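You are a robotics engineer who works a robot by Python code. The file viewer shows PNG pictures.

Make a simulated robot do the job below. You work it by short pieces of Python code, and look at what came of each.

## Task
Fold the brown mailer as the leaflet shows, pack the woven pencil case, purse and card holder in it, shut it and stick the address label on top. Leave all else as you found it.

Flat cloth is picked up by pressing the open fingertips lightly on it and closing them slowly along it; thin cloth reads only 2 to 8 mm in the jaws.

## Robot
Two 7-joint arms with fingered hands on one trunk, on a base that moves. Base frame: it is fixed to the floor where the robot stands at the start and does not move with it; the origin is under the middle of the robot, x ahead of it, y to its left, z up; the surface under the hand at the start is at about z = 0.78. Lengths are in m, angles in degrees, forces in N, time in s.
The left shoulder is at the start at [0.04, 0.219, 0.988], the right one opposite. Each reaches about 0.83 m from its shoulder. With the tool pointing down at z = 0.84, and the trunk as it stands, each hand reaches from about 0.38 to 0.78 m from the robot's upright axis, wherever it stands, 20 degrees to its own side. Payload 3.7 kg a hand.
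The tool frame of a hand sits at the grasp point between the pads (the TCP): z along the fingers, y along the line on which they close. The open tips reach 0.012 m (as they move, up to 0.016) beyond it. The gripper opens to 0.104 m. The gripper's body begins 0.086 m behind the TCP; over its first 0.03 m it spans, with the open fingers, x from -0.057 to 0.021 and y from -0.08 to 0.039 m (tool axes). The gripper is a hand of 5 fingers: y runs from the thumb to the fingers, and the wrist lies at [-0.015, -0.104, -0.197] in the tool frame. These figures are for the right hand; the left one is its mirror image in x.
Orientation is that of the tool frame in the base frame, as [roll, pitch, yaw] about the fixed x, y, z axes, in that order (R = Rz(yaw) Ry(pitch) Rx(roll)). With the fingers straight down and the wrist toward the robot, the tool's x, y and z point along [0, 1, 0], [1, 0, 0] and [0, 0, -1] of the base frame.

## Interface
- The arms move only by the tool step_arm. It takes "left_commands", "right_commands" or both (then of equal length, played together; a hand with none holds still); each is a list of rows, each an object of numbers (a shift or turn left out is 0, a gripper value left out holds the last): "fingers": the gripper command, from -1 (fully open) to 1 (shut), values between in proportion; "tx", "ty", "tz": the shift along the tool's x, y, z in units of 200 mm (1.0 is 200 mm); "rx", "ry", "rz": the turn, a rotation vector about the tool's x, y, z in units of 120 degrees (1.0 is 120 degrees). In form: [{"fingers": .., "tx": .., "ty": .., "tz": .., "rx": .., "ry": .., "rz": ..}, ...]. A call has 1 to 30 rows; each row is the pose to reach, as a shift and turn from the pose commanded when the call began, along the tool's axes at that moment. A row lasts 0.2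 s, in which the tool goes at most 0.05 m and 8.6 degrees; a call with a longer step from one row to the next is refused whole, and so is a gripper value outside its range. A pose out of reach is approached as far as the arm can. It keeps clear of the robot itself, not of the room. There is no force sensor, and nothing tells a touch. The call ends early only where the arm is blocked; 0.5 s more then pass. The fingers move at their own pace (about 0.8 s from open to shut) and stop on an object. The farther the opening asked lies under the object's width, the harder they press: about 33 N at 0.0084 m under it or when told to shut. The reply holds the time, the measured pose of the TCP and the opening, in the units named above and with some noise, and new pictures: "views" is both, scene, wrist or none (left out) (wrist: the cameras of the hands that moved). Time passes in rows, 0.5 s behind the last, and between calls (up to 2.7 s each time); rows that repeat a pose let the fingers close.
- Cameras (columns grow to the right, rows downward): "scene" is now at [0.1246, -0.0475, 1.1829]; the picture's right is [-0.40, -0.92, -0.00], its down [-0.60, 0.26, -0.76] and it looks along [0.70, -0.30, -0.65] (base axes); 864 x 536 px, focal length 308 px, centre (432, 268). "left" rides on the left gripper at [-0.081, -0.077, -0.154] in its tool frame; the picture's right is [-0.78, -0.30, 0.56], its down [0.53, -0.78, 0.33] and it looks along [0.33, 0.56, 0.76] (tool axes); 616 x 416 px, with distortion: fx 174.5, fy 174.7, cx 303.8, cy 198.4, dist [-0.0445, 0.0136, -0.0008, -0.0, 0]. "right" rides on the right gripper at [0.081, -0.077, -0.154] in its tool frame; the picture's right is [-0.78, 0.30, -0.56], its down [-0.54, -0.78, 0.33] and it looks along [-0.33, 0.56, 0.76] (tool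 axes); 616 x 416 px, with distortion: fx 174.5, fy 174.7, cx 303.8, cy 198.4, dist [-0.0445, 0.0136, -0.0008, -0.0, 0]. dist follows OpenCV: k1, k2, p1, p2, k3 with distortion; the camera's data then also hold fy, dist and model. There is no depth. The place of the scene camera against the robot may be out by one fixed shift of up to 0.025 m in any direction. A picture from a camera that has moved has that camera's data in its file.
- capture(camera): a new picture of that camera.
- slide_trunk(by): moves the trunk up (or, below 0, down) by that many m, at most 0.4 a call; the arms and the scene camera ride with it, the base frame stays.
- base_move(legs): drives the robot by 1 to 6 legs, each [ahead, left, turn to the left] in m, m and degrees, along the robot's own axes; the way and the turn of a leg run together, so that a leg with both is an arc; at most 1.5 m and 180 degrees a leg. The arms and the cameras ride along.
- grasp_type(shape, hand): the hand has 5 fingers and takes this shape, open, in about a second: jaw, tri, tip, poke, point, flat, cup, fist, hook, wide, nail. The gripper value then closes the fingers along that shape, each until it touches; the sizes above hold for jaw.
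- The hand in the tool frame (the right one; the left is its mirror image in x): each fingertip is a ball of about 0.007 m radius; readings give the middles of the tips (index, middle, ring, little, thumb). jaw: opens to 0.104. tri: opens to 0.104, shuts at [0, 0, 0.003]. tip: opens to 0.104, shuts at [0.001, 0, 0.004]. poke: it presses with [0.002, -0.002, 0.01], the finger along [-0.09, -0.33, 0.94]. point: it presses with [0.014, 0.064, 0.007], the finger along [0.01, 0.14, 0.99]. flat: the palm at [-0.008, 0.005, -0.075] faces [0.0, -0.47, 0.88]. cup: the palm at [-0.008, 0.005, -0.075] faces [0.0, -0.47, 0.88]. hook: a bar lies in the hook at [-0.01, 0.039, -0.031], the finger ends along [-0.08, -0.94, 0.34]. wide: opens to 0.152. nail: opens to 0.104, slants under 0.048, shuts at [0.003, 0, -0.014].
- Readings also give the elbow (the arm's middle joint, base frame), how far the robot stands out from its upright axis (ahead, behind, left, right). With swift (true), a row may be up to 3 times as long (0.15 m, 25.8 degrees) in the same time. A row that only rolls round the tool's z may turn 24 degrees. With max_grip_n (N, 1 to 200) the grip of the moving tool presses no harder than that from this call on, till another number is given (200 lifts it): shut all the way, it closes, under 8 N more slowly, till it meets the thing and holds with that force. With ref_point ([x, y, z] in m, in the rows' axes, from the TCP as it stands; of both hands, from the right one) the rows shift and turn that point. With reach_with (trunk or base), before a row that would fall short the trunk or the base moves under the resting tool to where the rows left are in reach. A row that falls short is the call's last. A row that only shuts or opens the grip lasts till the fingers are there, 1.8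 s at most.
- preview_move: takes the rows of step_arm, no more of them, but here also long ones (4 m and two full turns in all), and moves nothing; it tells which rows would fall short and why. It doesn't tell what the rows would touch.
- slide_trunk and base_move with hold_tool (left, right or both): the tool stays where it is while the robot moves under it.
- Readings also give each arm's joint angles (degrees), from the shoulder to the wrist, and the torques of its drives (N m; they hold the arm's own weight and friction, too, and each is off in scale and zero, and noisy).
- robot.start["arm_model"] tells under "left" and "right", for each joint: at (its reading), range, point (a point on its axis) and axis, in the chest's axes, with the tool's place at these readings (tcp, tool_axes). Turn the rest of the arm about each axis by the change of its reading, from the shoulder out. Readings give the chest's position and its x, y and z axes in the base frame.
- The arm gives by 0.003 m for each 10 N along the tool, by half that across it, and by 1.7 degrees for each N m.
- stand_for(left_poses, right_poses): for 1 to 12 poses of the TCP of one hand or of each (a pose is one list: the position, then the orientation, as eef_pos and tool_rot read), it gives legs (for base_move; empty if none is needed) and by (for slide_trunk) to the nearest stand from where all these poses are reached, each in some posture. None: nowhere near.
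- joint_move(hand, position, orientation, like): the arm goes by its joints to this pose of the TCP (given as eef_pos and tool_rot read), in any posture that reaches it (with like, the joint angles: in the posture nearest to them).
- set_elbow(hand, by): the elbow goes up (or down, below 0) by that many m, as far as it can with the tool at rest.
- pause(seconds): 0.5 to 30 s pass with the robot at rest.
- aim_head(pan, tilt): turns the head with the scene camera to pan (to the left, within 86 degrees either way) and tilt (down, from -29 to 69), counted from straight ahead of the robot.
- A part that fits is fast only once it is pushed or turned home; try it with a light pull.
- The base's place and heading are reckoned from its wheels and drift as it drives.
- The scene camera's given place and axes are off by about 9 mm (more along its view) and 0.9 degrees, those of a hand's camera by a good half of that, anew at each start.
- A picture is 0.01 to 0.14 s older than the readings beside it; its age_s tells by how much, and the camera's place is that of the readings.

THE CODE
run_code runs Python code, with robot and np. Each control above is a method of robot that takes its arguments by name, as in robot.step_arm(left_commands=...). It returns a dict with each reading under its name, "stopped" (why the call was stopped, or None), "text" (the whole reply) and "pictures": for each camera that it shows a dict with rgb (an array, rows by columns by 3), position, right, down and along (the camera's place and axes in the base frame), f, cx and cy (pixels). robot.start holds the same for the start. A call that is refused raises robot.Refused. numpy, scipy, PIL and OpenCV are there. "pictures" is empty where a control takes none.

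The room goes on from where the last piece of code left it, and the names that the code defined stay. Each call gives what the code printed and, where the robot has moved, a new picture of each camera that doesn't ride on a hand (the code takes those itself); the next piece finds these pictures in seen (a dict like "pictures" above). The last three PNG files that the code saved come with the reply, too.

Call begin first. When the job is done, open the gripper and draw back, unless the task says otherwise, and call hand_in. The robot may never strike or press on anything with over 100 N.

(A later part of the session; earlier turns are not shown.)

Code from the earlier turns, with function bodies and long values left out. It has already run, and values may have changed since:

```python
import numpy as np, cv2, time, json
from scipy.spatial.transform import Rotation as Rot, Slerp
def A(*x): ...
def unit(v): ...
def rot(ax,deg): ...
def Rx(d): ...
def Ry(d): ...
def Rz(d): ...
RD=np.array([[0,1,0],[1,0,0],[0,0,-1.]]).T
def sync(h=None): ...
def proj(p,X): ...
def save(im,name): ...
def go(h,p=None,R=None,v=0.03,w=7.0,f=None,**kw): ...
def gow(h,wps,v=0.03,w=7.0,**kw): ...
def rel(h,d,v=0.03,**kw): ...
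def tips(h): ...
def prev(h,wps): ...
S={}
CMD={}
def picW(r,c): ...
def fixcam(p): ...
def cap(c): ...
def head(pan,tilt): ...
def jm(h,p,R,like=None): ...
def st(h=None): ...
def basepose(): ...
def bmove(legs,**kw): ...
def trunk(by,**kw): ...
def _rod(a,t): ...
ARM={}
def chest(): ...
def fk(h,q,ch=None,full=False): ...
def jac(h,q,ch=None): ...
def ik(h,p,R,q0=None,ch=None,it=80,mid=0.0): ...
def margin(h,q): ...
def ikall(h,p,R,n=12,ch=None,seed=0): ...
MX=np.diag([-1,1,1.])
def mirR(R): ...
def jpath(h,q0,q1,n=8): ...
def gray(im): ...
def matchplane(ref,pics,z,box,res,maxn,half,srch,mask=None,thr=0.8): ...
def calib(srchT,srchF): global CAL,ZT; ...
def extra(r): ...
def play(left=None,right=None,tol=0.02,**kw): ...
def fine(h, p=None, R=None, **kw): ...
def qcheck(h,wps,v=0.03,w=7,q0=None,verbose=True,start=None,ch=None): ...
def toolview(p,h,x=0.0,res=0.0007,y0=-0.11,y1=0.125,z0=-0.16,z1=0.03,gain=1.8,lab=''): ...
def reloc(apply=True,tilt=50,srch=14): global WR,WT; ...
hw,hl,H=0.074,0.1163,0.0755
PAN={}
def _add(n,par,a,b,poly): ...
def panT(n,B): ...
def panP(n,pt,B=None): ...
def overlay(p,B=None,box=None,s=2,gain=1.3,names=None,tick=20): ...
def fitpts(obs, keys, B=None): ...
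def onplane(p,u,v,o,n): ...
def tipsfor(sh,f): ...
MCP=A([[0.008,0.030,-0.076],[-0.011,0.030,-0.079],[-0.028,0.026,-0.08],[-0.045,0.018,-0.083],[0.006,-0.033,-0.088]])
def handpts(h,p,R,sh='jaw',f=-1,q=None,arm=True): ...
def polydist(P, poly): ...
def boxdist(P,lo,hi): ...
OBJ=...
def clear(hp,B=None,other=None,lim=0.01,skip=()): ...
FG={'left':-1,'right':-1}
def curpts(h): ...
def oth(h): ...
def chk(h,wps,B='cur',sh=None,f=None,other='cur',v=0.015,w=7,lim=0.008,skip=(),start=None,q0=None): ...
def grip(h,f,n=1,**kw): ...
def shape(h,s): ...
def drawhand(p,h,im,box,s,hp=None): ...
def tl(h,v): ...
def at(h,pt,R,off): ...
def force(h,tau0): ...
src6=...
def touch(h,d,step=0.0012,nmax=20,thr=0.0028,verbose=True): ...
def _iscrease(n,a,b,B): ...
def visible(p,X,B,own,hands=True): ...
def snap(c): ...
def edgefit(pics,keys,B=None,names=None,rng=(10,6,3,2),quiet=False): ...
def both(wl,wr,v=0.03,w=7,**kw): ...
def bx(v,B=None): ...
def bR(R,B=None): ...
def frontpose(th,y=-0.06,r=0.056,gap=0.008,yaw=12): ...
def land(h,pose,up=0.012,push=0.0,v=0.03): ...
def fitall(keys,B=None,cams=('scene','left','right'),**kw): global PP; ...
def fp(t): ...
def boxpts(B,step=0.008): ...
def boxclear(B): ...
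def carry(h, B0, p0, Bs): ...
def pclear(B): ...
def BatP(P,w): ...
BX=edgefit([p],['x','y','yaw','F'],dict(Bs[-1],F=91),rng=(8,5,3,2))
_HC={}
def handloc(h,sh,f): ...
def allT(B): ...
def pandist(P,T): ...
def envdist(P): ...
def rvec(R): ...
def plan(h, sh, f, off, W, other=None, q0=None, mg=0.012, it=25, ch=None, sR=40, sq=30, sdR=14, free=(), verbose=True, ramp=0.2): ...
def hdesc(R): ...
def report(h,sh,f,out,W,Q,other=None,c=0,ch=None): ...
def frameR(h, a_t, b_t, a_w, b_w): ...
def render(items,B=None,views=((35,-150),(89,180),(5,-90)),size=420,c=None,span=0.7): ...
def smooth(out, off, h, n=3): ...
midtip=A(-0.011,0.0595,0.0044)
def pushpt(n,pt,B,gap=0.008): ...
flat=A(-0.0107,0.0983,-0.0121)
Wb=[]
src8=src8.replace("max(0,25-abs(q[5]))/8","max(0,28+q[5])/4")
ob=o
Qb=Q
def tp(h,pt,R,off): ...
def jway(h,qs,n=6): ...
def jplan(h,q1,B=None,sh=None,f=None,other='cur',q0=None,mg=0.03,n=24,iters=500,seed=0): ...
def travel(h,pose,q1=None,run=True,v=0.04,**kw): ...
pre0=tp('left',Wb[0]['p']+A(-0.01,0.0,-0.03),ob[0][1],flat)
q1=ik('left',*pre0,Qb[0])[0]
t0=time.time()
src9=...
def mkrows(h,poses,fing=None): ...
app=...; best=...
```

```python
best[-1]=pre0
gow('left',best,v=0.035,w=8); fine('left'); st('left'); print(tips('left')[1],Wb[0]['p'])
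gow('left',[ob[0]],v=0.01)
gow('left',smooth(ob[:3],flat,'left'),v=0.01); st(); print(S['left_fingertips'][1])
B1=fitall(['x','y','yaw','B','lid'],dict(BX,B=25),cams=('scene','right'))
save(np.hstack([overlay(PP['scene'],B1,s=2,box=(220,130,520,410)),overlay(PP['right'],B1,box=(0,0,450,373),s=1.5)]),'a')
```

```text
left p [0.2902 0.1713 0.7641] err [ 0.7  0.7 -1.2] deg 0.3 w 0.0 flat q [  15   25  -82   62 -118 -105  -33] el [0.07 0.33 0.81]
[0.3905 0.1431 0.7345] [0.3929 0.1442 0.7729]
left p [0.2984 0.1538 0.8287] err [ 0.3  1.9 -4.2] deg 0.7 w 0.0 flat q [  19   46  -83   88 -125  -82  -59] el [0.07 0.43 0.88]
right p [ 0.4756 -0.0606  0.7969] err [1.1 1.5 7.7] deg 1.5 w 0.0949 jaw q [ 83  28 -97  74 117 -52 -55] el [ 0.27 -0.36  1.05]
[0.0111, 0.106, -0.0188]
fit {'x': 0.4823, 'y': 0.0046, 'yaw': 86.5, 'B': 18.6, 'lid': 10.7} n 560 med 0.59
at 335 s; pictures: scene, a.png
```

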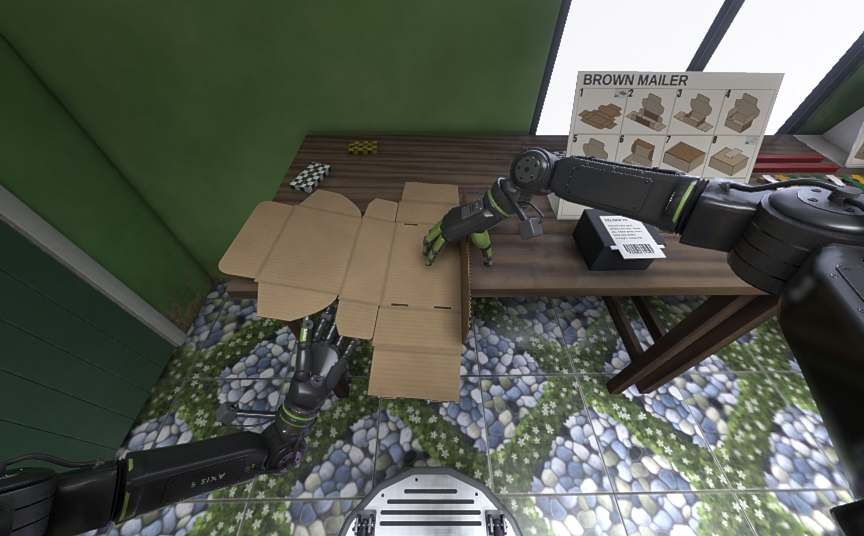

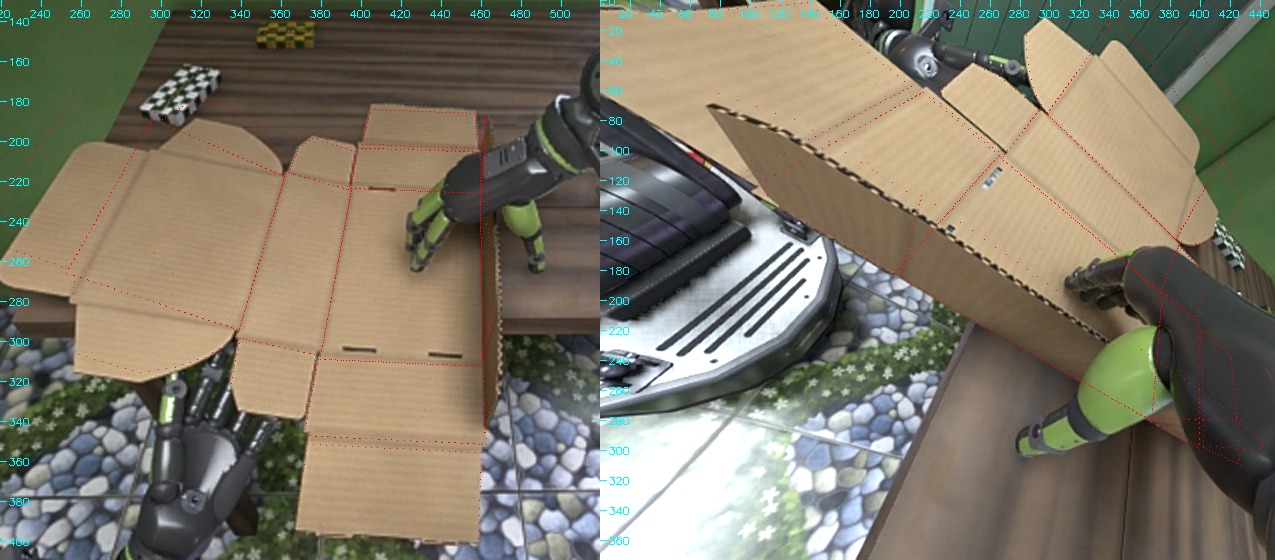

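```python
print(S['left_fingertips'])
flat=A(-0.011,0.1055,-0.0185)
src6=src6.replace("[[0.0124,0.0939,-0.0215],[-0.0107,0.0983,-0.0121],[-0.0324,0.0892,-0.0154],[-0.0551,0.0664,-0.0273],[0.043,0.0554,-0.0474]]",str((A(S['left_fingertips'])*A(-1,1,1)).round(4).tolist())); open('lib6.py','w').write(src6)
_fg=dict(FG); _ob=dict(OBJ); exec(src6); FG.update(_fg); OBJ.update(_ob); _HC.clear()
rel('right',[0,0,-0.003],v=0.003)
ob=[tp('left',w['p'],o[1],flat) for w,o in zip(Wb,ob)]
gow('left',[ob[2]]+smooth(ob[2:6],flat,'left'),v=0.01); st(); print(S['left_fingertips'][1])
B1=fitall(['x','y','yaw','B','lid','pitch','z'],dict(BX,B=70,lid=-1),cams=('scene','right','left'))
save(np.hstack([overlay(PP['scene'],B1,s=2,box=(220,130,520,410)),overlay(PP['left'],B1,box=(100,0,616,416),s=560/416)]),'a')
```

```text
[[-0.0119, 0.0978, -0.0252], [0.0111, 0.106, -0.0188], [0.0333, 0.0982, -0.024], [0.0553, 0.0756, -0.0357], [-0.0416, 0.0568, -0.0465]]
left p [0.2866 0.0891 0.8562] err [-0.9  1.4 -3.2] deg 0.7 w 0.096 flat q [  22   64  -79  117 -116  -42 -101] el [0.06 0.49 0.95]
right p [ 0.4753 -0.0613  0.7935] err [0.7 0.8 7.3] deg 1.4 w 0.0952 jaw q [ 82  28 -97  73 117 -52 -56] el [ 0.27 -0.36  1.05]
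[0.0123, 0.1081, -0.0218]
fit {'x': 0.4843, 'y': 0.0007, 'yaw': 91.1, 'B': 59.7, 'lid': 1.2, 'pitch': 0.4, 'z': 0.7824} n 1023 med 0.34
at 341 s; pictures: scene, a.png
```

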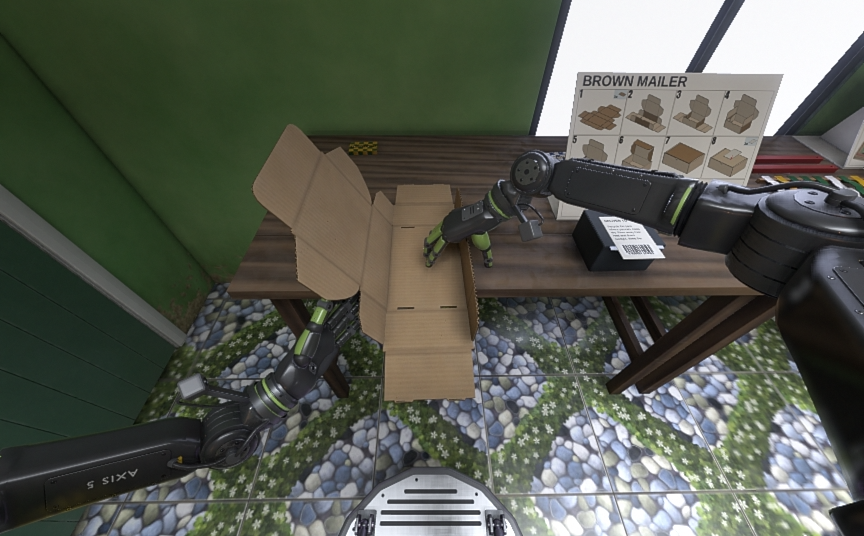

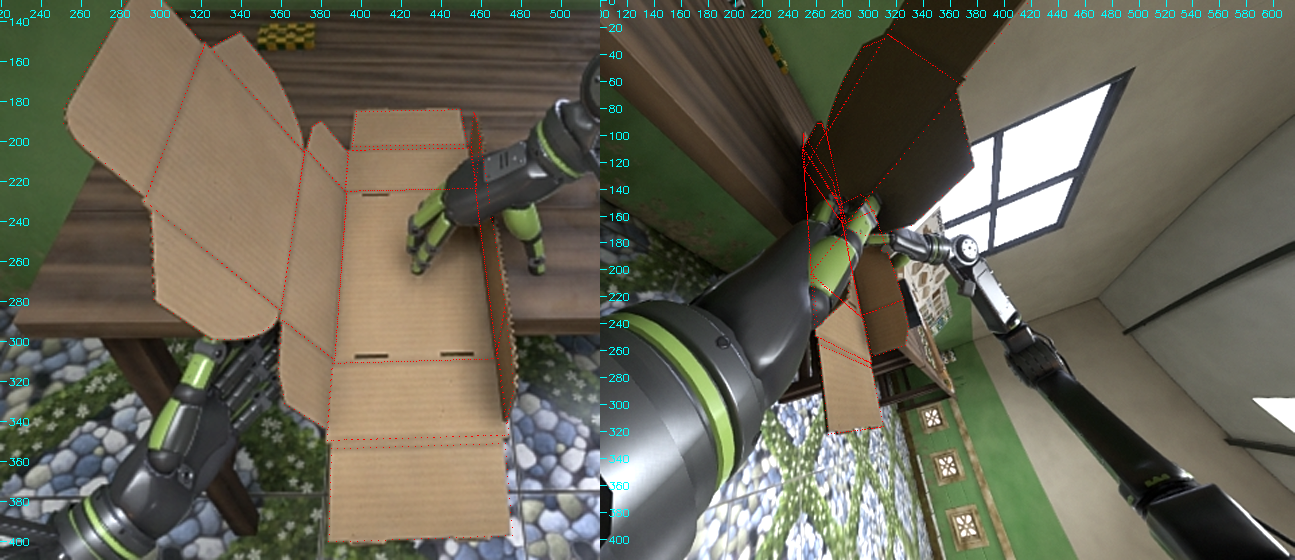

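```python
BX=dict(B1,pitch=0,z=0.7812,lid=0)
HPR=curpts('right'); W2=[]
for th,y,k in ((70,0.095,5),(70,0.05,5),(75,0.01,5),(90,0.0,6),(105,0,7),(120,0,8),(135,0,9),(145,0,9)):
    B=dict(BX,B=th); W2.append(dict(p=pushpt('B',(hw+0.060,y),B),B=B,R=CMD['left'][1] if y>0.09 else Rz(-15)@ob[k][1],touch=('B','eBL'),sR=5 if y>0.09 else 40))
o2,Q2,c=plan('left','flat',-1,flat,W2,HPR,it=25)
print(prev('left',o2).split('\n')[0])
```

```text
cost 40.0
[0.283 0.09  0.86 ] axis az-59 el18, y [ 1.  -0.  -0.1] q [  19   60  -75  112 -127  -46  -87]  B:f1/0 eBL:f2/7
[0.33  0.095 0.868] axis az-59 el19, y [ 1.  -0.  -0.1] q [  22   58  -72  108 -129  -43  -75]  B:f1/0
[0.381 0.095 0.894] axis az-60 el9, y [ 0.9 -0.1 -0.4] q [  37   62  -76  111 -122  -26  -61]  B:f1/0
[0.383 0.082 0.88 ] axis az-68 el4, y [ 1.  -0.1 -0.2] q [  49   60  -86  106 -136  -27  -57]  B:f1/0
[0.378 0.073 0.863] axis az-76 el-4, y [ 1.  -0.2 -0.1] q [  64   59 -101  103 -148  -27  -56]  B:f1/0
[0.378 0.072 0.831] axis az-81 el-17, y [ 0.9 -0.4  0.1] q [  82   54 -120  100 -151  -26  -70]  B:f1/0
[0.389 0.078 0.797] axis az-81 el-26, y [ 0.8 -0.6  0.3] q [  88   49 -128   96 -151  -27  -88]  B:f1/0 other:f1/f1/27
[0.402 0.082 0.776] axis az-80 el-30, y [ 0.7 -0.6  0.4] q [  88   46 -130   93 -150  -27 -101]  B:f1/0 other:f1/f1/19
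every row is in reach
at 343 s; pictures: scene
```

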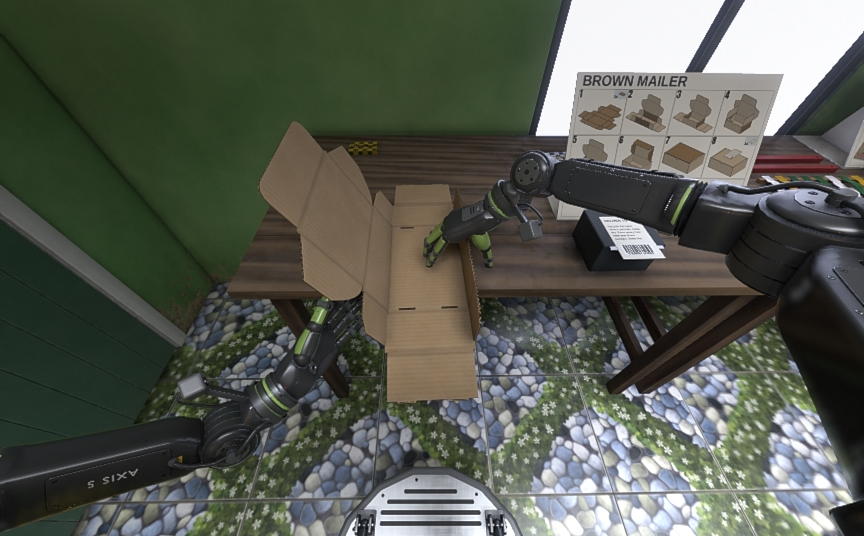

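```python
gow('left',[o2[0]]+smooth(o2[:3],flat,'left',2),v=0.02)
B1=fitall(['x','y','yaw','B'],dict(BX,yaw=93,B=68),cams=('scene','right'))
def pushto(th,R,Bq): go('left',*tp('left',pushpt('B',(hw+0.060,0),dict(Bq,B=th)),R,flat),v=0.008,w=4)
pushto(90,o2[3][1],B1); pushto(105,o2[4][1],B1)
B1=fitall(['x','y','yaw','B'],dict(B1,B=97),cams=('scene','right')); st()
for th in(120,130): print(th,clear(curpts('right'),dict(B1,B=th),lim=0.02,skip=('table','base')))
save(overlay(PP['scene'],B1,s=2,box=(260,60,600,410)),'a')
```

```text
fit {'x': 0.4866, 'y': 0.0003, 'yaw': 90.4, 'B': 66.9} n 759 med 0.55
fit {'x': 0.489, 'y': -0.0004, 'yaw': 89.3, 'B': 99.9} n 747 med 0.48
left p [0.3827 0.0763 0.8607] err [ 1.9  3.3 -2. ] deg 0.6 w 0.0959 flat q [  62   59  -98  102 -149  -27  -55] el [0.15 0.48 1.01]
right p [ 0.4758 -0.0607  0.7935] err [1.2 1.4 7.3] deg 1.4 w 0.0954 jaw q [ 82  28 -97  73 117 -52 -55] el [ 0.26 -0.35  1.05]
120 {'F': ('palm', 10)}
130 {'F': ('palm', 10), 'lid': ('palm', 12), 'T': ('fore', 4)}
at 351 s; pictures: scene, a.png
```

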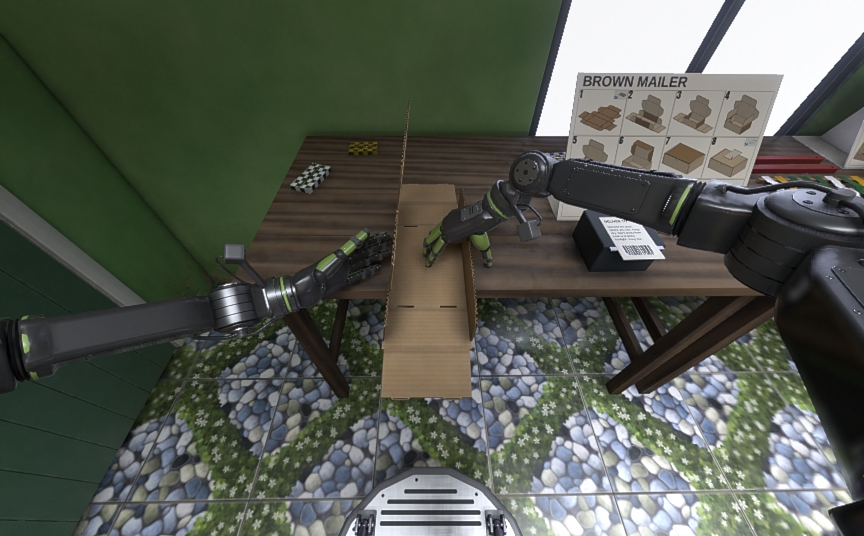

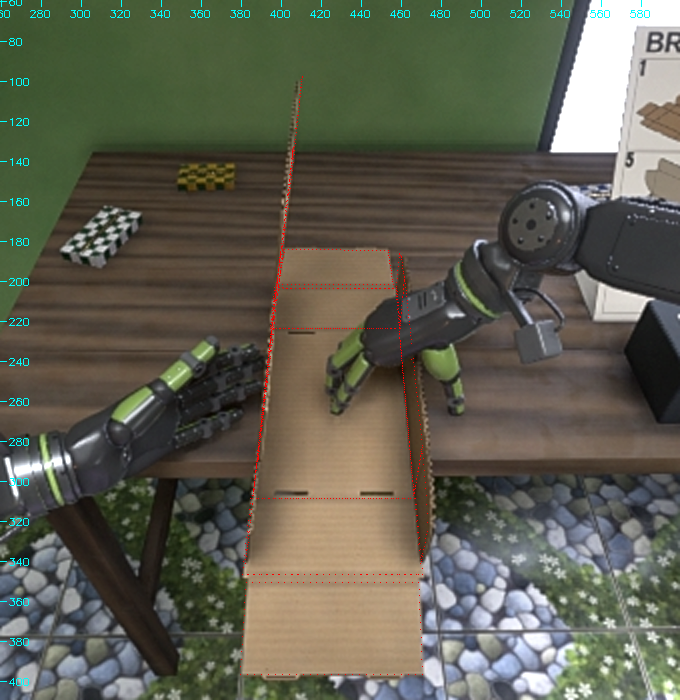

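```python
pushto(120,o2[5][1],B1); pushto(133,o2[6][1],B1)
B2=fitall(['x','y','yaw','B','lid'],dict(B1,B=127),cams=('scene','right')); ov=overlay(PP['scene'],B2,s=2,box=(300,60,600,410))
pushto(120,o2[5][1],B2); pushto(100,o2[4][1],B2); pushto(80,o2[3][1],B2); rel('left',[0,0.02,0])
B3=fitall(['x','y','yaw','B','lid','F'],dict(B2,B=90,lid=0),cams=('scene','right','left'))
save(np.hstack([ov,overlay(PP['scene'],B3,s=2,box=(300,60,600,410))]),'a')
```

```text
fit {'x': 0.4877, 'y': -0.0021, 'yaw': 89.1, 'B': 127.8, 'lid': -0.5} n 664 med 0.37
fit {'x': 0.4875, 'y': -0.0029, 'yaw': 89.0, 'B': 92.8, 'lid': -1.3, 'F': 86.7} n 1043 med 0.49
at 364 s; pictures: scene, a.png
```

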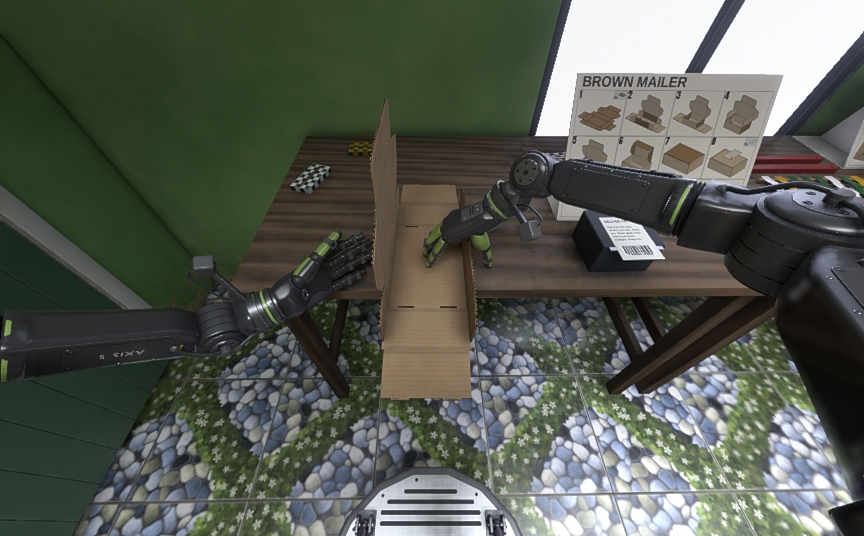

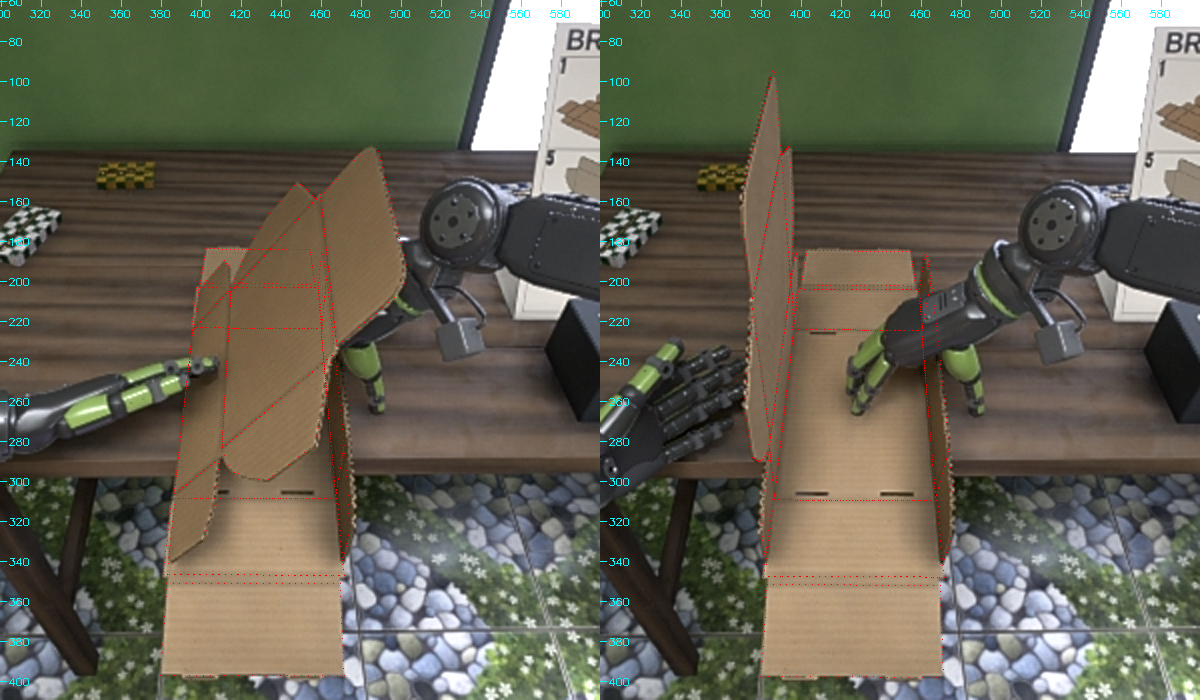

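```python
BX=dict(B3)
rel('left',[-0.03,0.06,0.04])
homeL=(A(0.40,0.30,1.02),Rz(-25)@RD); qL=ik('left',*homeL,[95,70,-70,110,90,-78,15])[0]
wps=travel('left',homeL,qL,run=False); print([np.round(p,2).tolist() for p,R in wps]); chk('left',wps[::2],lim=0.02)
gow('left',wps,v=0.04,w=8); shape('left','jaw'); sync('left'); st('left')
rel('right',[0,0,0.04],v=0.015); sync('right')
BX=fitall(['x','y','yaw','B','lid','F'],cams=('scene','right'),rng=(4,3,2))
```

```text
jplan cost 4.6 worst 0.021
[[0.41, 0.2, 0.99], [0.46, 0.25, 1.04], [0.49, 0.31, 1.08], [0.52, 0.37, 1.1], [0.53, 0.42, 1.11], [0.53, 0.46, 1.09], [0.53, 0.48, 1.07], [0.52, 0.48, 1.04], [0.5, 0.45, 1.01], [0.47, 0.41, 1.0], [0.44, 0.36, 1.0], [0.4, 0.3, 1.02]]
l [0.414 0.201 0.985] m26  
l [0.494 0.306 1.082] m33  
l [0.528 0.42  1.106] m32  
l [0.527 0.479 1.066] m31  
l [0.499 0.452 1.013] m30  
l [0.442 0.357 1.001] m30  
left p [0.3994 0.3016 1.0183] err [0. 0. 0.] deg 0.0 w 0.0997 jaw q [ 91  76 -69 114  90 -75  15] el [0.09 0.52 1.11]
fit {'x': 0.4879, 'y': -0.0016, 'yaw': 88.8, 'B': 93.3, 'lid': -1.6, 'F': 87.4} n 780 med 0.28
at 379 s; pictures: scene
```

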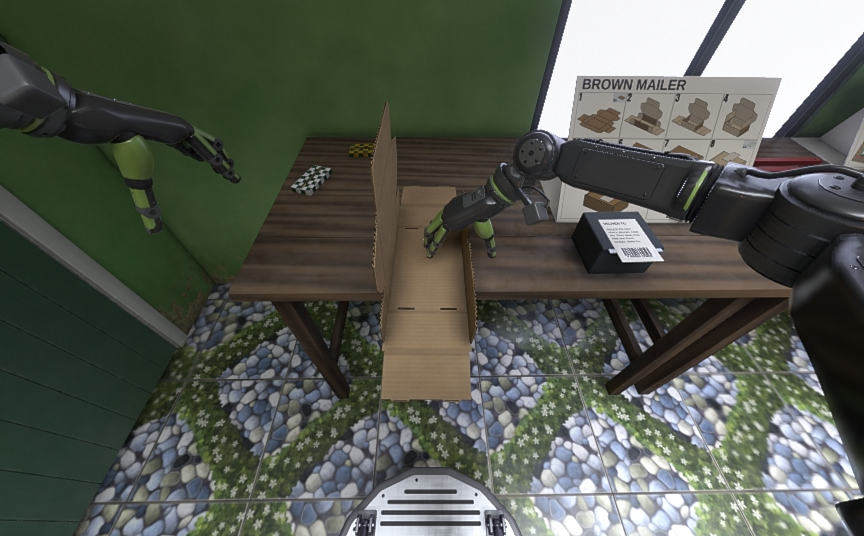

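```python
src10=r'''
def score(pics,B,names=None):
    tot=0;n=0
    for p in pics:
        im=cv2.GaussianBlur(np.log(p['rgb'].astype(np.float32)+15),(0,0),0.8); X=[];X2=[]
        for nm in (names or PAN):
            P=PAN[nm]['poly']
            for a,b in zip(P,np.roll(P,-1,0)):
                L=np.linalg.norm(b-a); c=_iscrease(nm,a,b,B)
                if L<0.012 or (c and abs(B.get(c,0))<35): continue
                k=max(2,int(L/0.006)); Y=a+(b-a)*((np.arange(k)+.5)/k)[:,None]; X.append(panP(nm,Y,B)); X2.append(panP(nm,Y+unit(b-a)*0.002,B))
        X=np.vstack(X);X2=np.vstack(X2); uv=proj(p,X); t=proj(p,X2)-uv; t/=np.linalg.norm(t,axis=1)[:,None]+1e-9; nn=np.c_[-t[:,1],t[:,0]]
        ok=visible(p,X,B,None)&(uv[:,0]>5)&(uv[:,1]>5)&(uv[:,0]<im.shape[1]-5)&(uv[:,1]<im.shape[0]-5)
        G=(uv[:,None]+nn[:,None]*A(-1.5,1.5)[None,:,None]).astype(np.float32); V=cv2.remap(im,G[...,0],G[...,1],cv2.INTER_LINEAR)
        g=np.minimum(1,np.linalg.norm(V[:,0]-V[:,1],axis=1)/0.35); tot+=g[ok].sum(); n+=ok.sum()
    return tot/max(n,1)
def mfit(keys,starts,cams=('scene',),names=None,rng=(7,4,2)):
    global PP
    if cams: PP={c:snap(c) for c in cams}
    pics=list(PP.values()); L=[]
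    for B in starts:
        B=edgefit(pics,keys,B,names,rng,quiet=True); L.append((score(pics,B,names),B))
    L.sort(key=lambda x:-x[0]); B=L[0][1]
    print('mfit',{k:round(B[k],4 if k in 'xyz' else 1) for k in keys},'scores',[round(float(s),2) for s,b in L[:4]]); return B
def turnabout(B,pt,d):
    P=bx(pt,B); c=P-Rz(B['yaw']+d)@A(pt); return dict(B,x=c[0],y=c[1],yaw=B['yaw']+d)
'''
open('lib10.py','w').write(src10); exec(src10)
print(score([PP['scene']],BX))
pin=(bx([-hw-0.002,-0.015,0.822]),bR(Rz(4)@RD))
go('right',*pin,v=0.015); grip('right',0.5); grip('right',1,max_grip_n=15)
Bs=[dict(BX,x=x,y=y,yaw=w) for x,y,w in[(0.487,0.005,80),(0.485,0.02,65),(0.48,0.035,45),(0.475,0.05,30),(0.465,0.065,15),(0.455,0.078,5),(0.452,0.08,0)]]
print([(pclear(B),boxclear(B)['disp'],boxclear(B)['leaflet'] if 0 else 0) for B in Bs])
cw=carry('right',BX,pin,Bs)
gow('right',cw[:3],v=0.012,w=3)
B1=mfit(['x','y','yaw'],[turnabout(Bs[2],[-hw,-0.015,0],d) for d in(-10,-5,0,5,10,15,20,30,40)])
```

```text
0.7636727245257294
[(228, 203, 0), (260, 175, 0), (267, 105, 0), (249, 73, 0), (221, 77, 0), (200, 94, 0), (187, 101, 0)]
mfit {'x': 0.4827, 'y': 0.0325, 'yaw': 40.6} scores [0.79, 0.79, 0.79, 0.42]
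at 390 s; pictures: scene
```

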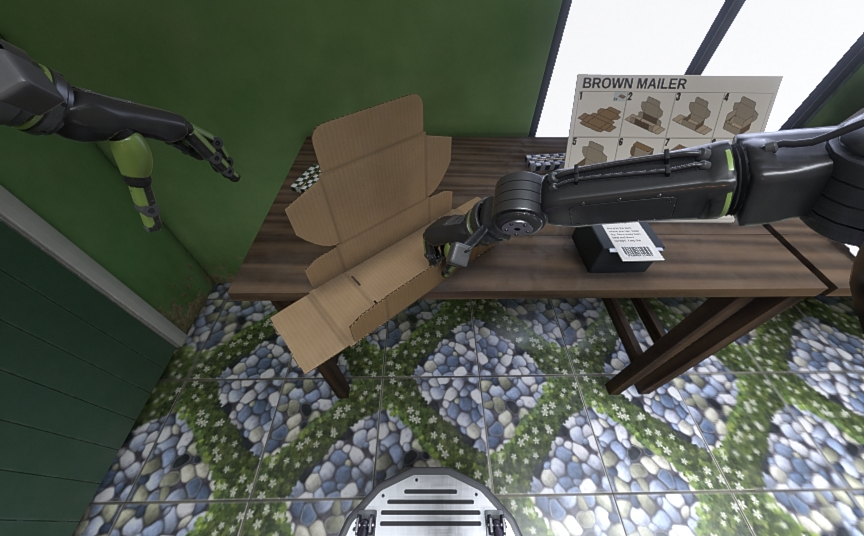

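```python
cw=carry('right',B1,CMD['right'],[dict(B,z=B1['z']) for B in Bs[3:]])
gow('right',cw,v=0.012,w=3)
B1=mfit(['x','y','yaw'],[turnabout(Bs[-1],[-hw,-0.015,0],d) for d in(-8,-4,0,4,8,15)])
grip('right',0.6); grip('right',-0.1); rel('right',[0,0,0.06],v=0.02); go('right',[0.40,-0.18,0.98],Rz(25)@RD)
BX=mfit(['x','y','yaw','F','B','lid'],[turnabout(B1,[-hw,-0.015,0],d) for d in(-4,0,4,8)],cams=('scene','left','right'))
save(overlay(PP['scene'],s=2.5),'a')
```

```text
mfit {'x': 0.4553, 'y': 0.0781, 'yaw': 0.4} scores [0.74, 0.74, 0.74, 0.48]
mfit {'x': 0.453, 'y': 0.0776, 'yaw': 0.4, 'F': 88.6, 'B': 89.0, 'lid': 1.4} scores [0.9, 0.9, 0.9, 0.89]
at 399 s; pictures: scene, a.png
```

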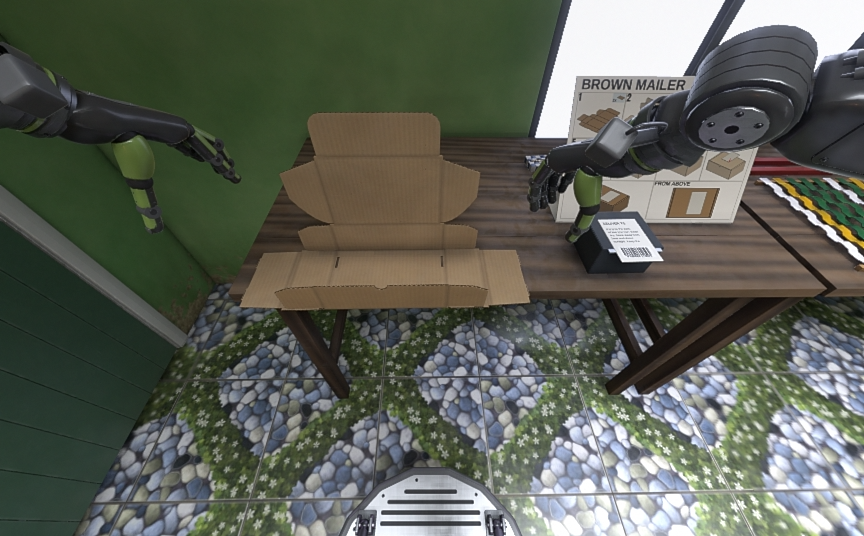

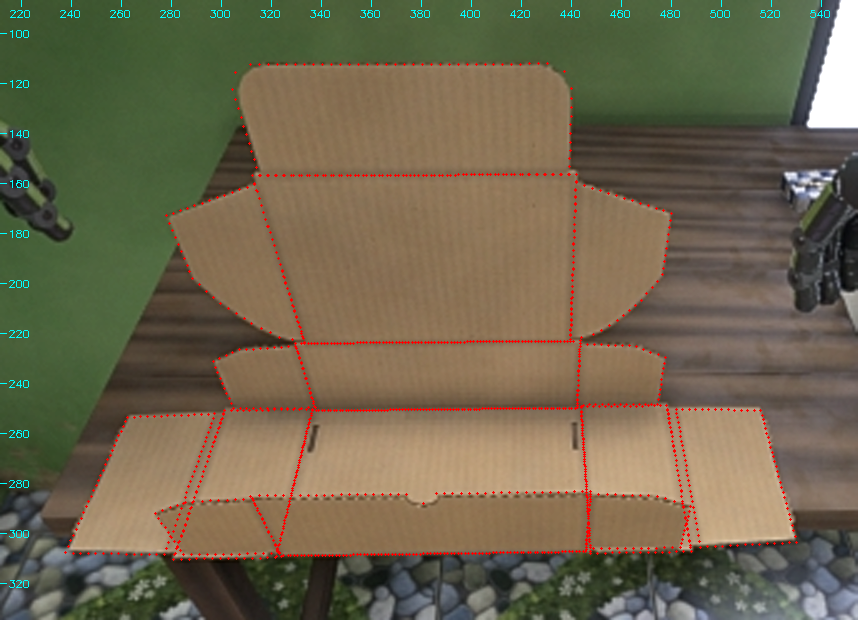

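```python
src11=r'''
def handpts(h,p,R,sh='jaw',f=-1,q=None,arm=True):
    T=tipsfor(sh,f); C=[]; a=(1-f)/2*(0.152/0.104 if sh=='wide' else 1)
    I=lambda xs,ys:A([np.interp(a,xs,[y[i] for y in ys]) for i in range(2)])
    xs=[0,0.48,1,1.46]
    for i in range(5):
        m,t=MCP[i],T[i]; via=[]
        if i<4:
            if sh in('tip','nail','poke','point') and i>0: via=[m+A(0,0.003,0.048),A(m[0],0.0,-0.029)]
            elif sh=='flat': via=[(m+t)/2]
            elif sh=='poke': via=[A(0.005,0.018,-0.029)]
            elif sh=='point': via=[A(0.012,0.054,-0.034)]
            else:
                k=I(xs,[(0.014,-0.03),(0.042,-0.029),(0.045,-0.03),(0.066,-0.046)] if i==0 else [(0.031,-0.032),(0.052,-0.036),(0.06,-0.041),(0.073,-0.057)])
                via=[A((m[0]+t[0])/2,k[0]-(0.006 if i==3 else 0),k[1]-(0.012 if i==3 else 0))]
            rad=[0.008]*len(via)+[0.007]
            C.append((m,A(-0.015+0.5*(m[0]+0.018),-0.05,-0.122),0.014,'palm'))
        else:
            if sh=='poke': via=[A(0.012,-0.044,-0.047),A(0.012,-0.02,-0.02)]
            elif sh=='point': via=[A(0.016,-0.016,-0.047),A(0.018,0.014,-0.02)]
            elif sh=='flat': via=[A(0.03,0.003,-0.064),A(0.038,0.035,-0.05)]
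            else:
                k=I(xs,[(-0.029,-0.043),(-0.045,-0.045),(-0.046,-0.045),(-0.049,-0.047)]); k2=I(xs,[(-0.018,-0.013),(-0.043,-0.014),(-0.056,-0.015),(-0.069,-0.025)])
                via=[A(0.003,*k),A(0.001,*k2)]
            rad=[0.012,0.0085,0.0075]
        pts=[m]+via+[t]
        for u,v,r in zip(pts,pts[1:],rad): C.append((u,v,r,'f%d'%i))
    C+=[(A(-0.015,-0.072,-0.14),A(-0.015,-0.104,-0.197),0.037,'wrist'),(A(0.07,-0.085,-0.166),A(0.083,-0.085,-0.166),0.024,'cam'),(A(0.02,-0.085,-0.16),A(0.06,-0.085,-0.166),0.012,'cam')]
    P=[];r=[];N=[]; M=MX if h=='left' else np.eye(3)
    for u,v,rad,nm in C:
        k=max(1,int(np.ceil(np.linalg.norm(v-u)/(rad*0.85)))); t_=(np.arange(k)+1)/k if nm[0]=='f' else np.linspace(0,1,k+1); k=len(t_)
        P.append(p+(u+(v-u)*t_[:,None])@M@R.T); r+=[rad]*k; N+=[nm]*k
    if q is not None:
        J=fk(h,q,full=True)[2]
        for u,v,rad,nm in((J[5],J[3],0.047,'fore'),(J[3],J[1],0.06,'upper')):
            P.append(u+(v-u)*np.linspace(0,1,12)[:,None]); r+=[rad]*12; N+=[nm]*12
    return np.vstack(P),A(r),N
def Raz(h,az,el,roll=0):
    # hand axis (wrist to TCP) toward az, el; roll 0 = palm down; positive roll = thumb up
    R=Rz(az)@Ry(-el-62.1)@RD; ax=R@unit([0,0.467,0.884]); return rot(ax,roll*(1 if h=='right' else -1))@R
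def multi(h,sh,f,off,W,Rsets,other,n=3,**kw):
    L=[]
    for Rs in Rsets:
        W2=[dict(w,R=R) for w,R in zip(W,Rs)]; best=None
        for q0 in ([80,45,-80,100,70,-70,30],[40,45,-80,100,-40,-60,0],[20,45,-80,100,-110,-70,-50]):
            q,ep,er,_=ik(h,W2[0]['p']-Rs[0]@tl(h,W2[0].get('off',off)),Rs[0],q0,it=50,mid=0.2); sc=ep*300+er+max(0,28+q[5])+max(0,14-margin(h,q))+abs(q[2]+78)*0.1
            if best is None or sc<best[0]: best=(sc,q)
        o,Q,c=plan(h,sh,f,off,W2,other,q0=best[1],verbose=False,**kw); L.append((c,o,Q,W2))
    L.sort(key=lambda x:x[0]); print('costs',[round(x[0],1) for x in L]); c,o,Q,W2=L[0]; report(h,sh,f,o,W2,Q,other,c); return o,Q
'''
open('lib11.py','w').write(src11); exec(src11); _HC.clear()
bmove([[0,0.075,0]]); reloc()
BX=mfit(['x','y','yaw','F','B','lid'],[BX],cams=('scene','left','right'))
def holder(h,yf,x=-0.008,B=None):
    s=1 if h=='left' else -1; R=bR(Rz(-90*s)@RD@Rx(-0.6),B); return (at(h,bx([x,s*yf,0.7893],B),R,midtip),R)
hL=holder('left',0.02); qh=ik('left',*hL)[0]; HPL=handpts('left',*hL,'jaw',-1,qh); print(qh,clear(HPL,BX,lim=0.02))
pk=A(0.0015,0.0067,0.0046); pnt=A(0.0144,0.0648,-0.0006)
def earW(e,B,ths,r=0.056,ht=0.048):
    g=-1 if e[1]=='F' else 1; s=1 if e[2]=='L' else -1
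    return [dict(p=pushpt(e,(g*(hw+ht),s*(0.1128+r)),dict(B,**{e:t})),B=dict(B,**{e:t}),touch=(e,)) for t in ths]
ths=[0,25,50,75,100,125,148]
Wf=earW('eFR',BX,ths)
t0=time.time()
oF,QF=multi('right','poke',1,pk,Wf,[[Raz('right',a,-50)]*7 for a in(20,60)],HPL)
Wk=earW('eBR',dict(BX,eFR=98),ths)
oK,QK=multi('right','poke',1,pk,Wk,[[Raz('right',a,e,r)]*7 for a,e,r in((70,-30,0),(80,-25,40),(60,-35,60),(100,-30,20))],HPL); print(time.time()-t0)
```

```text
base [-0.0568  0.0769  0.    ] -0.8608443422105863
reloc 398 [-0.0001 -0.0005  0.0006] med 0.0001
mfit {'x': 0.4534, 'y': 0.0775, 'yaw': 0.4, 'F': 88.8, 'B': 88.9, 'lid': 1.3} scores [0.9]
[ 71.1002  38.0566 -82.1595  86.4661 103.2136 -58.2197 -49.8473] {'table': ('f4', 2), 'base': ('f0', 0), 'sL': ('f4', 0)}
costs [np.float64(3.3), np.float64(8.2)]
cost 3.3
[ 0.369 -0.099  0.832] axis az60 el-47, y [0.5 0.8 0.3] q [ 61  70 -78 117  95 -31 -22]  eFR:f0/1
[ 0.393 -0.097  0.832] axis az60 el-46, y [0.5 0.8 0.3] q [ 62  66 -77 112  98 -33 -25]  eFR:f0/1
[ 0.415 -0.085  0.832] axis az63 el-46, y [0.5 0.8 0.3] q [ 63  61 -77 106 101 -36 -26]  eFR:f0/1
[ 0.429 -0.065  0.833] axis az69 el-49, y [0.5 0.8 0.2] q [ 66  55 -77  99 103 -42 -24]  eFR:f0/1
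[ 0.434 -0.041  0.834] axis az78 el-53, y [0.5 0.9 0.1] q [ 69  47 -77  93 104 -50 -23]  eFR:f0/1
[ 0.429 -0.017  0.834] axis az90 el-55, y [0.5 0.9 0. ] q [ 71  41 -78  88 106 -58 -22]  eFR:f0/2
[0.416 0.    0.834] axis az107 el-55, y [ 0.4  0.9 -0. ] q [ 72  35 -78  81 111 -66 -24]  eFR:f0/2
costs [np.float64(3.8), np.float64(13.8), np.float64(24.7), np.float64(187.7)]
cost 3.8
[ 0.531 -0.095  0.831] axis az47 el-40, y [ 1. -0.  0.] q [ 64  52 -77  89  78 -28  50]  eBR:f0/-5
[ 0.506 -0.093  0.832] axis az49 el-41, y [ 1. -0.  0.] q [ 63  55 -77  95  76 -28  53]  eBR:f0/-4
[ 0.485 -0.081  0.832] axis az50 el-41, y [ 1. -0. -0.] q [ 62  56 -77 100  72 -29  59]  eBR:f0/-3
[ 0.471 -0.061  0.833] axis az52 el-42, y [ 1.  -0.  -0.1] q [ 62  56 -77 103  65 -31  68]  eBR:f0/-1
[ 0.466 -0.037  0.833] axis az51 el-42, y [ 1.  -0.1 -0.1] q [ 61  53 -76 105  58 -35  79]  eBR:f0/1
[ 0.471 -0.013  0.833] axis az45 el-43, y [ 1.  -0.2 -0.1] q [ 59  48 -74 108  44 -42  92]  eBR:f0/3
[0.485 0.006 0.832] axis az37 el-40, y [ 1.  -0.3 -0. ] q [ 53  43 -69 108  30 -49 103]  eBR:f0/4
13.63733720779419
at 401 s; pictures: scene
```

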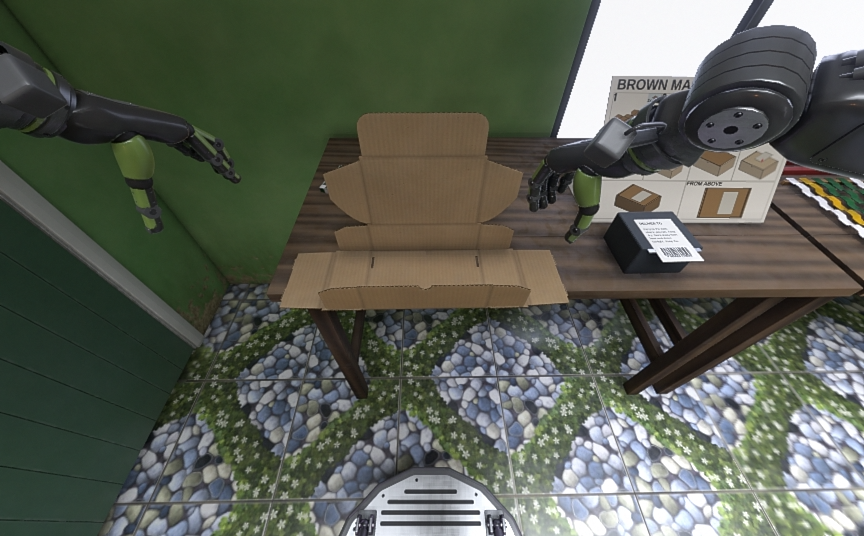

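```python
src8=src8.replace("near[dt<0.012]=-0.02","near[dt<0.012]=-0.0003"); exec(src8); open('lib8.py','w').write(src8)
oK,QK=multi('right','poke',1,pk,Wk,[[Raz('right',a,e,r)]*7 for a,e,r in((70,-30,0),(80,-25,40),(90,-40,20),(100,-30,20))],HPL)
def sethold(h,pose,push=0.005):
    if S[h+'_shape']!='jaw': shape(h,'jaw')
    grip(h,-1); up=(pose[0]+A(-0.02,0,0.09),pose[1]); travel(h,up); go(h,pose[0]+A(0,0,0.04),pose[1]); land(h,pose,push=push); st(h)
sethold('left',hL)
shape('right','poke'); FG['right']=1; print(S['right_fingertips'][0])
def offs(o,d): return (o[0]+A(d),o[1])
travel('right',offs(oF[0],[-0.015,0,0.05])); fine('right',*offs(oF[0],[-0.012,0,0]))
gow('right',[oF[0]]+smooth(oF,pk,'right',2),v=0.012)
B1=mfit(['x','y','yaw','F','eFR'],[dict(BX,eFR=t) for t in(125,135,145)],cams=('scene','left','right'))
save(np.hstack([overlay(PP['scene'],B1,s=2,box=(300,150,600,360)),overlay(PP['right'],B1,box=(130,70,480,350),s=1.5)]),'a')
```

```text
costs [np.float64(13.4), np.float64(26.5), np.float64(28.2), np.float64(482.7)]
cost 13.4
[ 0.536 -0.099  0.83 ] axis az77 el-33, y [0.5 0.8 0.4] q [ 67  38 -74  52 142 -61 -71]  eBR:f0/-2
[ 0.512 -0.097  0.83 ] axis az73 el-32, y [0.4 0.8 0.5] q [ 65  46 -77  67 145 -51 -77]  eBR:f0/0
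[ 0.491 -0.085  0.831] axis az72 el-31, y [0.2 0.8 0.5] q [ 63  49 -77  76 145 -47 -87]  eBR:f0/1
[ 0.477 -0.066  0.831] axis az69 el-29, y [0.1 0.9 0.5] q [ 61  51 -76  84 144 -41 -97]  eBR:f0/3
[ 0.473 -0.041  0.832] axis az73 el-31, y [-0.1  0.9  0.5] q [  63   48  -77   84  140  -43 -100]  eBR:f0/4
[ 0.48  -0.017  0.832] axis az75 el-34, y [-0.3  0.9  0.4] q [  66   44  -78   82  134  -46 -105]  eBR:f0/3
[0.493 0.    0.832] axis az62 el-30, y [-0.3  0.9  0.2] q [  63   45  -78   91  123  -30 -106]  eBR:f0/1
jplan cost 0.8 worst 0.001
left p [0.4336 0.1568 0.7949] err [-0.2 -0.2  6.8] deg 0.3 w 0.1024 jaw q [ 69  38 -78  87 101 -60 -50] el [0.24 0.47 1.01]
[0.0019, 0.0047, 0.004]
jplan cost 0.4 worst 0.003
mfit {'x': 0.4516, 'y': 0.0805, 'yaw': 3.1, 'F': 87.1, 'eFR': 136.8} scores [0.56, 0.56, 0.55]
at 423 s; pictures: scene, a.png
```

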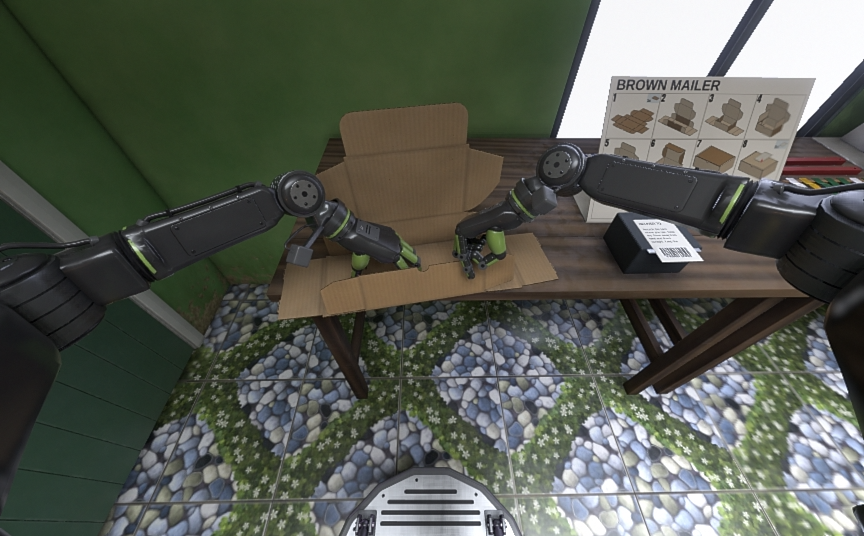

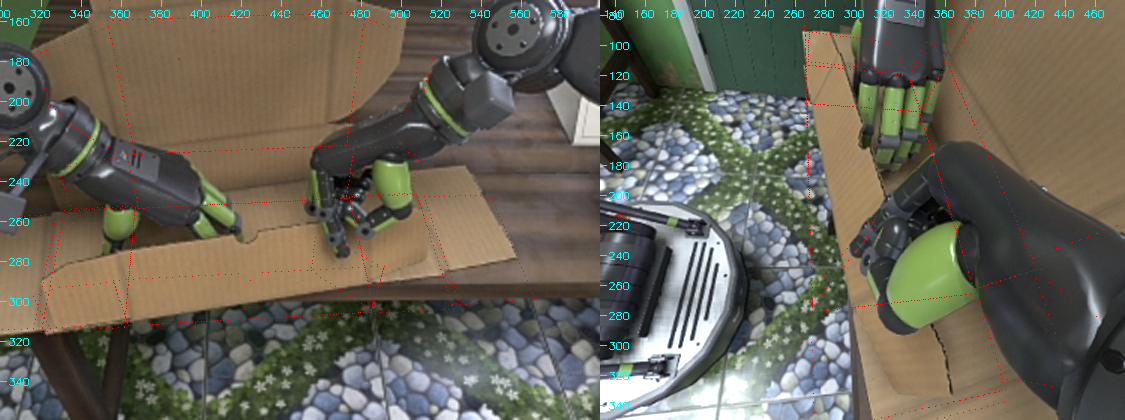

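```python
print(tips('left')[[0,1,2,4]],S['left_fingertips'])
rel('right',[-0.03,0,0.0]); rel('right',[-0.01,-0.08,0.08]); sync('right')
B1=mfit(['x','y','yaw','F','B','lid'],[turnabout(dict(BX,F=f),[0,0.135,0],d) for d in(6,9,12,15) for f in (90,100)],cams=('scene','left','right'))
B1=mfit(['x','y','yaw','F','eFR'],[dict(B1,eFR=t) for t in(0,15,30)],cams=None)
save(np.hstack([overlay(PP['scene'],B1,s=2,box=(270,90,600,360)),overlay(PP['left'],B1,box=(200,0,616,416),s=540/416)]),'a')
```

```text
[[0.43   0.0998 0.7935]
 [0.4465 0.101  0.7931]
 [0.4632 0.0984 0.7975]
 [0.4344 0.2177 0.7921]] [[-0.0058, 0.0584, 0.0036], [0.0107, 0.0574, 0.0041], [0.0274, 0.0603, -0.0001], [0.0431, 0.0582, -0.0191], [0.0001, -0.0594, 0.0022]]
mfit {'x': 0.4696, 'y': 0.0871, 'yaw': 9.5, 'F': 85.5, 'B': 90.8, 'lid': -2.3} scores [0.83, 0.83, 0.8, 0.78]
mfit {'x': 0.4693, 'y': 0.0871, 'yaw': 9.5, 'F': 85.7, 'eFR': 3.4} scores [0.84, 0.84, 0.82]
at 425 s; pictures: scene, a.png
```

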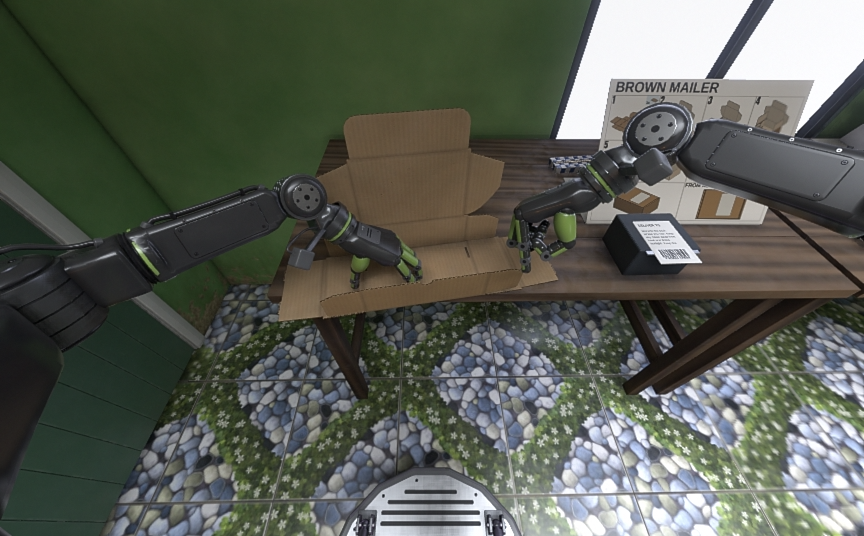

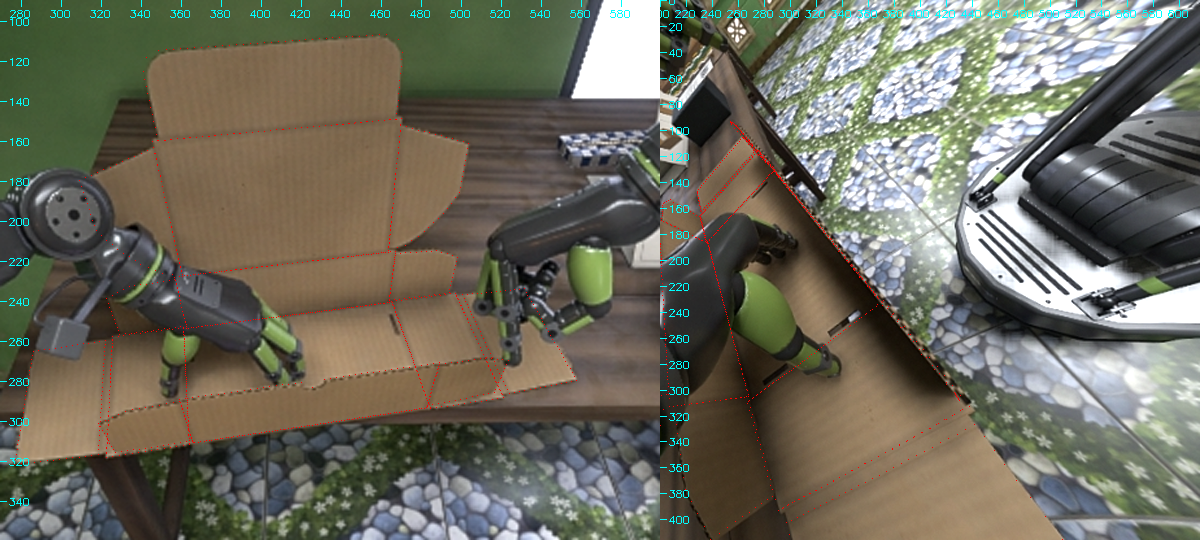

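```python
BX=dict(B1)
def holder(h,yf,x=-0.008,B=None,t=0.4):
    s=1 if h=='left' else -1; R=bR(Rz(-90*s)@RD@Rx(t),B); return (at(h,bx([x,s*yf,0.7905],B),R,midtip),R)
rel('left',[0,0,0.025],v=0.01); hL=holder('left',0.0,x=0.0); land('left',hL,push=0.007); st('left'); print(tips('left')[[0,1,4],2])
HPL=curpts('left')
Wf=earW('eFR',BX,ths)
oF,QF=multi('right','poke',1,pk,Wf,[[bR(Raz('right',a,-50))]*7 for a in(20,45)],HPL)
```

```text
left p [0.4468 0.1439 0.7935] err [-1.8  0.   5.2] deg 0.8 w 0.0949 jaw q [ 68  37 -79  87  95 -56 -38] el [0.24 0.46 1.01]
[0.7902 0.7898 0.7923]
costs [np.float64(4.7), np.float64(7.4)]
cost 4.7
[ 0.41  -0.101  0.831] axis az57 el-43, y [0.5 0.8 0.3] q [ 61  66 -78 109 100 -28 -29]  eFR:f0/1
[ 0.433 -0.095  0.832] axis az58 el-43, y [0.6 0.8 0.3] q [ 62  62 -77 104 101 -30 -28]  eFR:f0/1
[ 0.453 -0.08   0.834] axis az61 el-45, y [0.6 0.8 0.3] q [ 64  56 -77  98 103 -35 -26]  eFR:f0/1
[ 0.464 -0.058  0.836] axis az67 el-49, y [0.6 0.8 0.2] q [ 68  49 -77  92 102 -42 -23]  eFR:f0/1
[ 0.465 -0.033  0.837] axis az76 el-55, y [0.6 0.8 0.1] q [ 71  42 -78  86 101 -51 -19]  eFR:f0/1
[ 0.456 -0.01   0.837] axis az92 el-60, y [ 0.5  0.9 -0.1] q [ 73  34 -78  79 103 -62 -17]  eFR:f0/2
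[0.441 0.005 0.837] axis az115 el-62, y [ 0.4  0.9 -0.2] q [ 75  27 -80  71 106 -73 -16]  eFR:f0/0
at 431 s; pictures: scene
```

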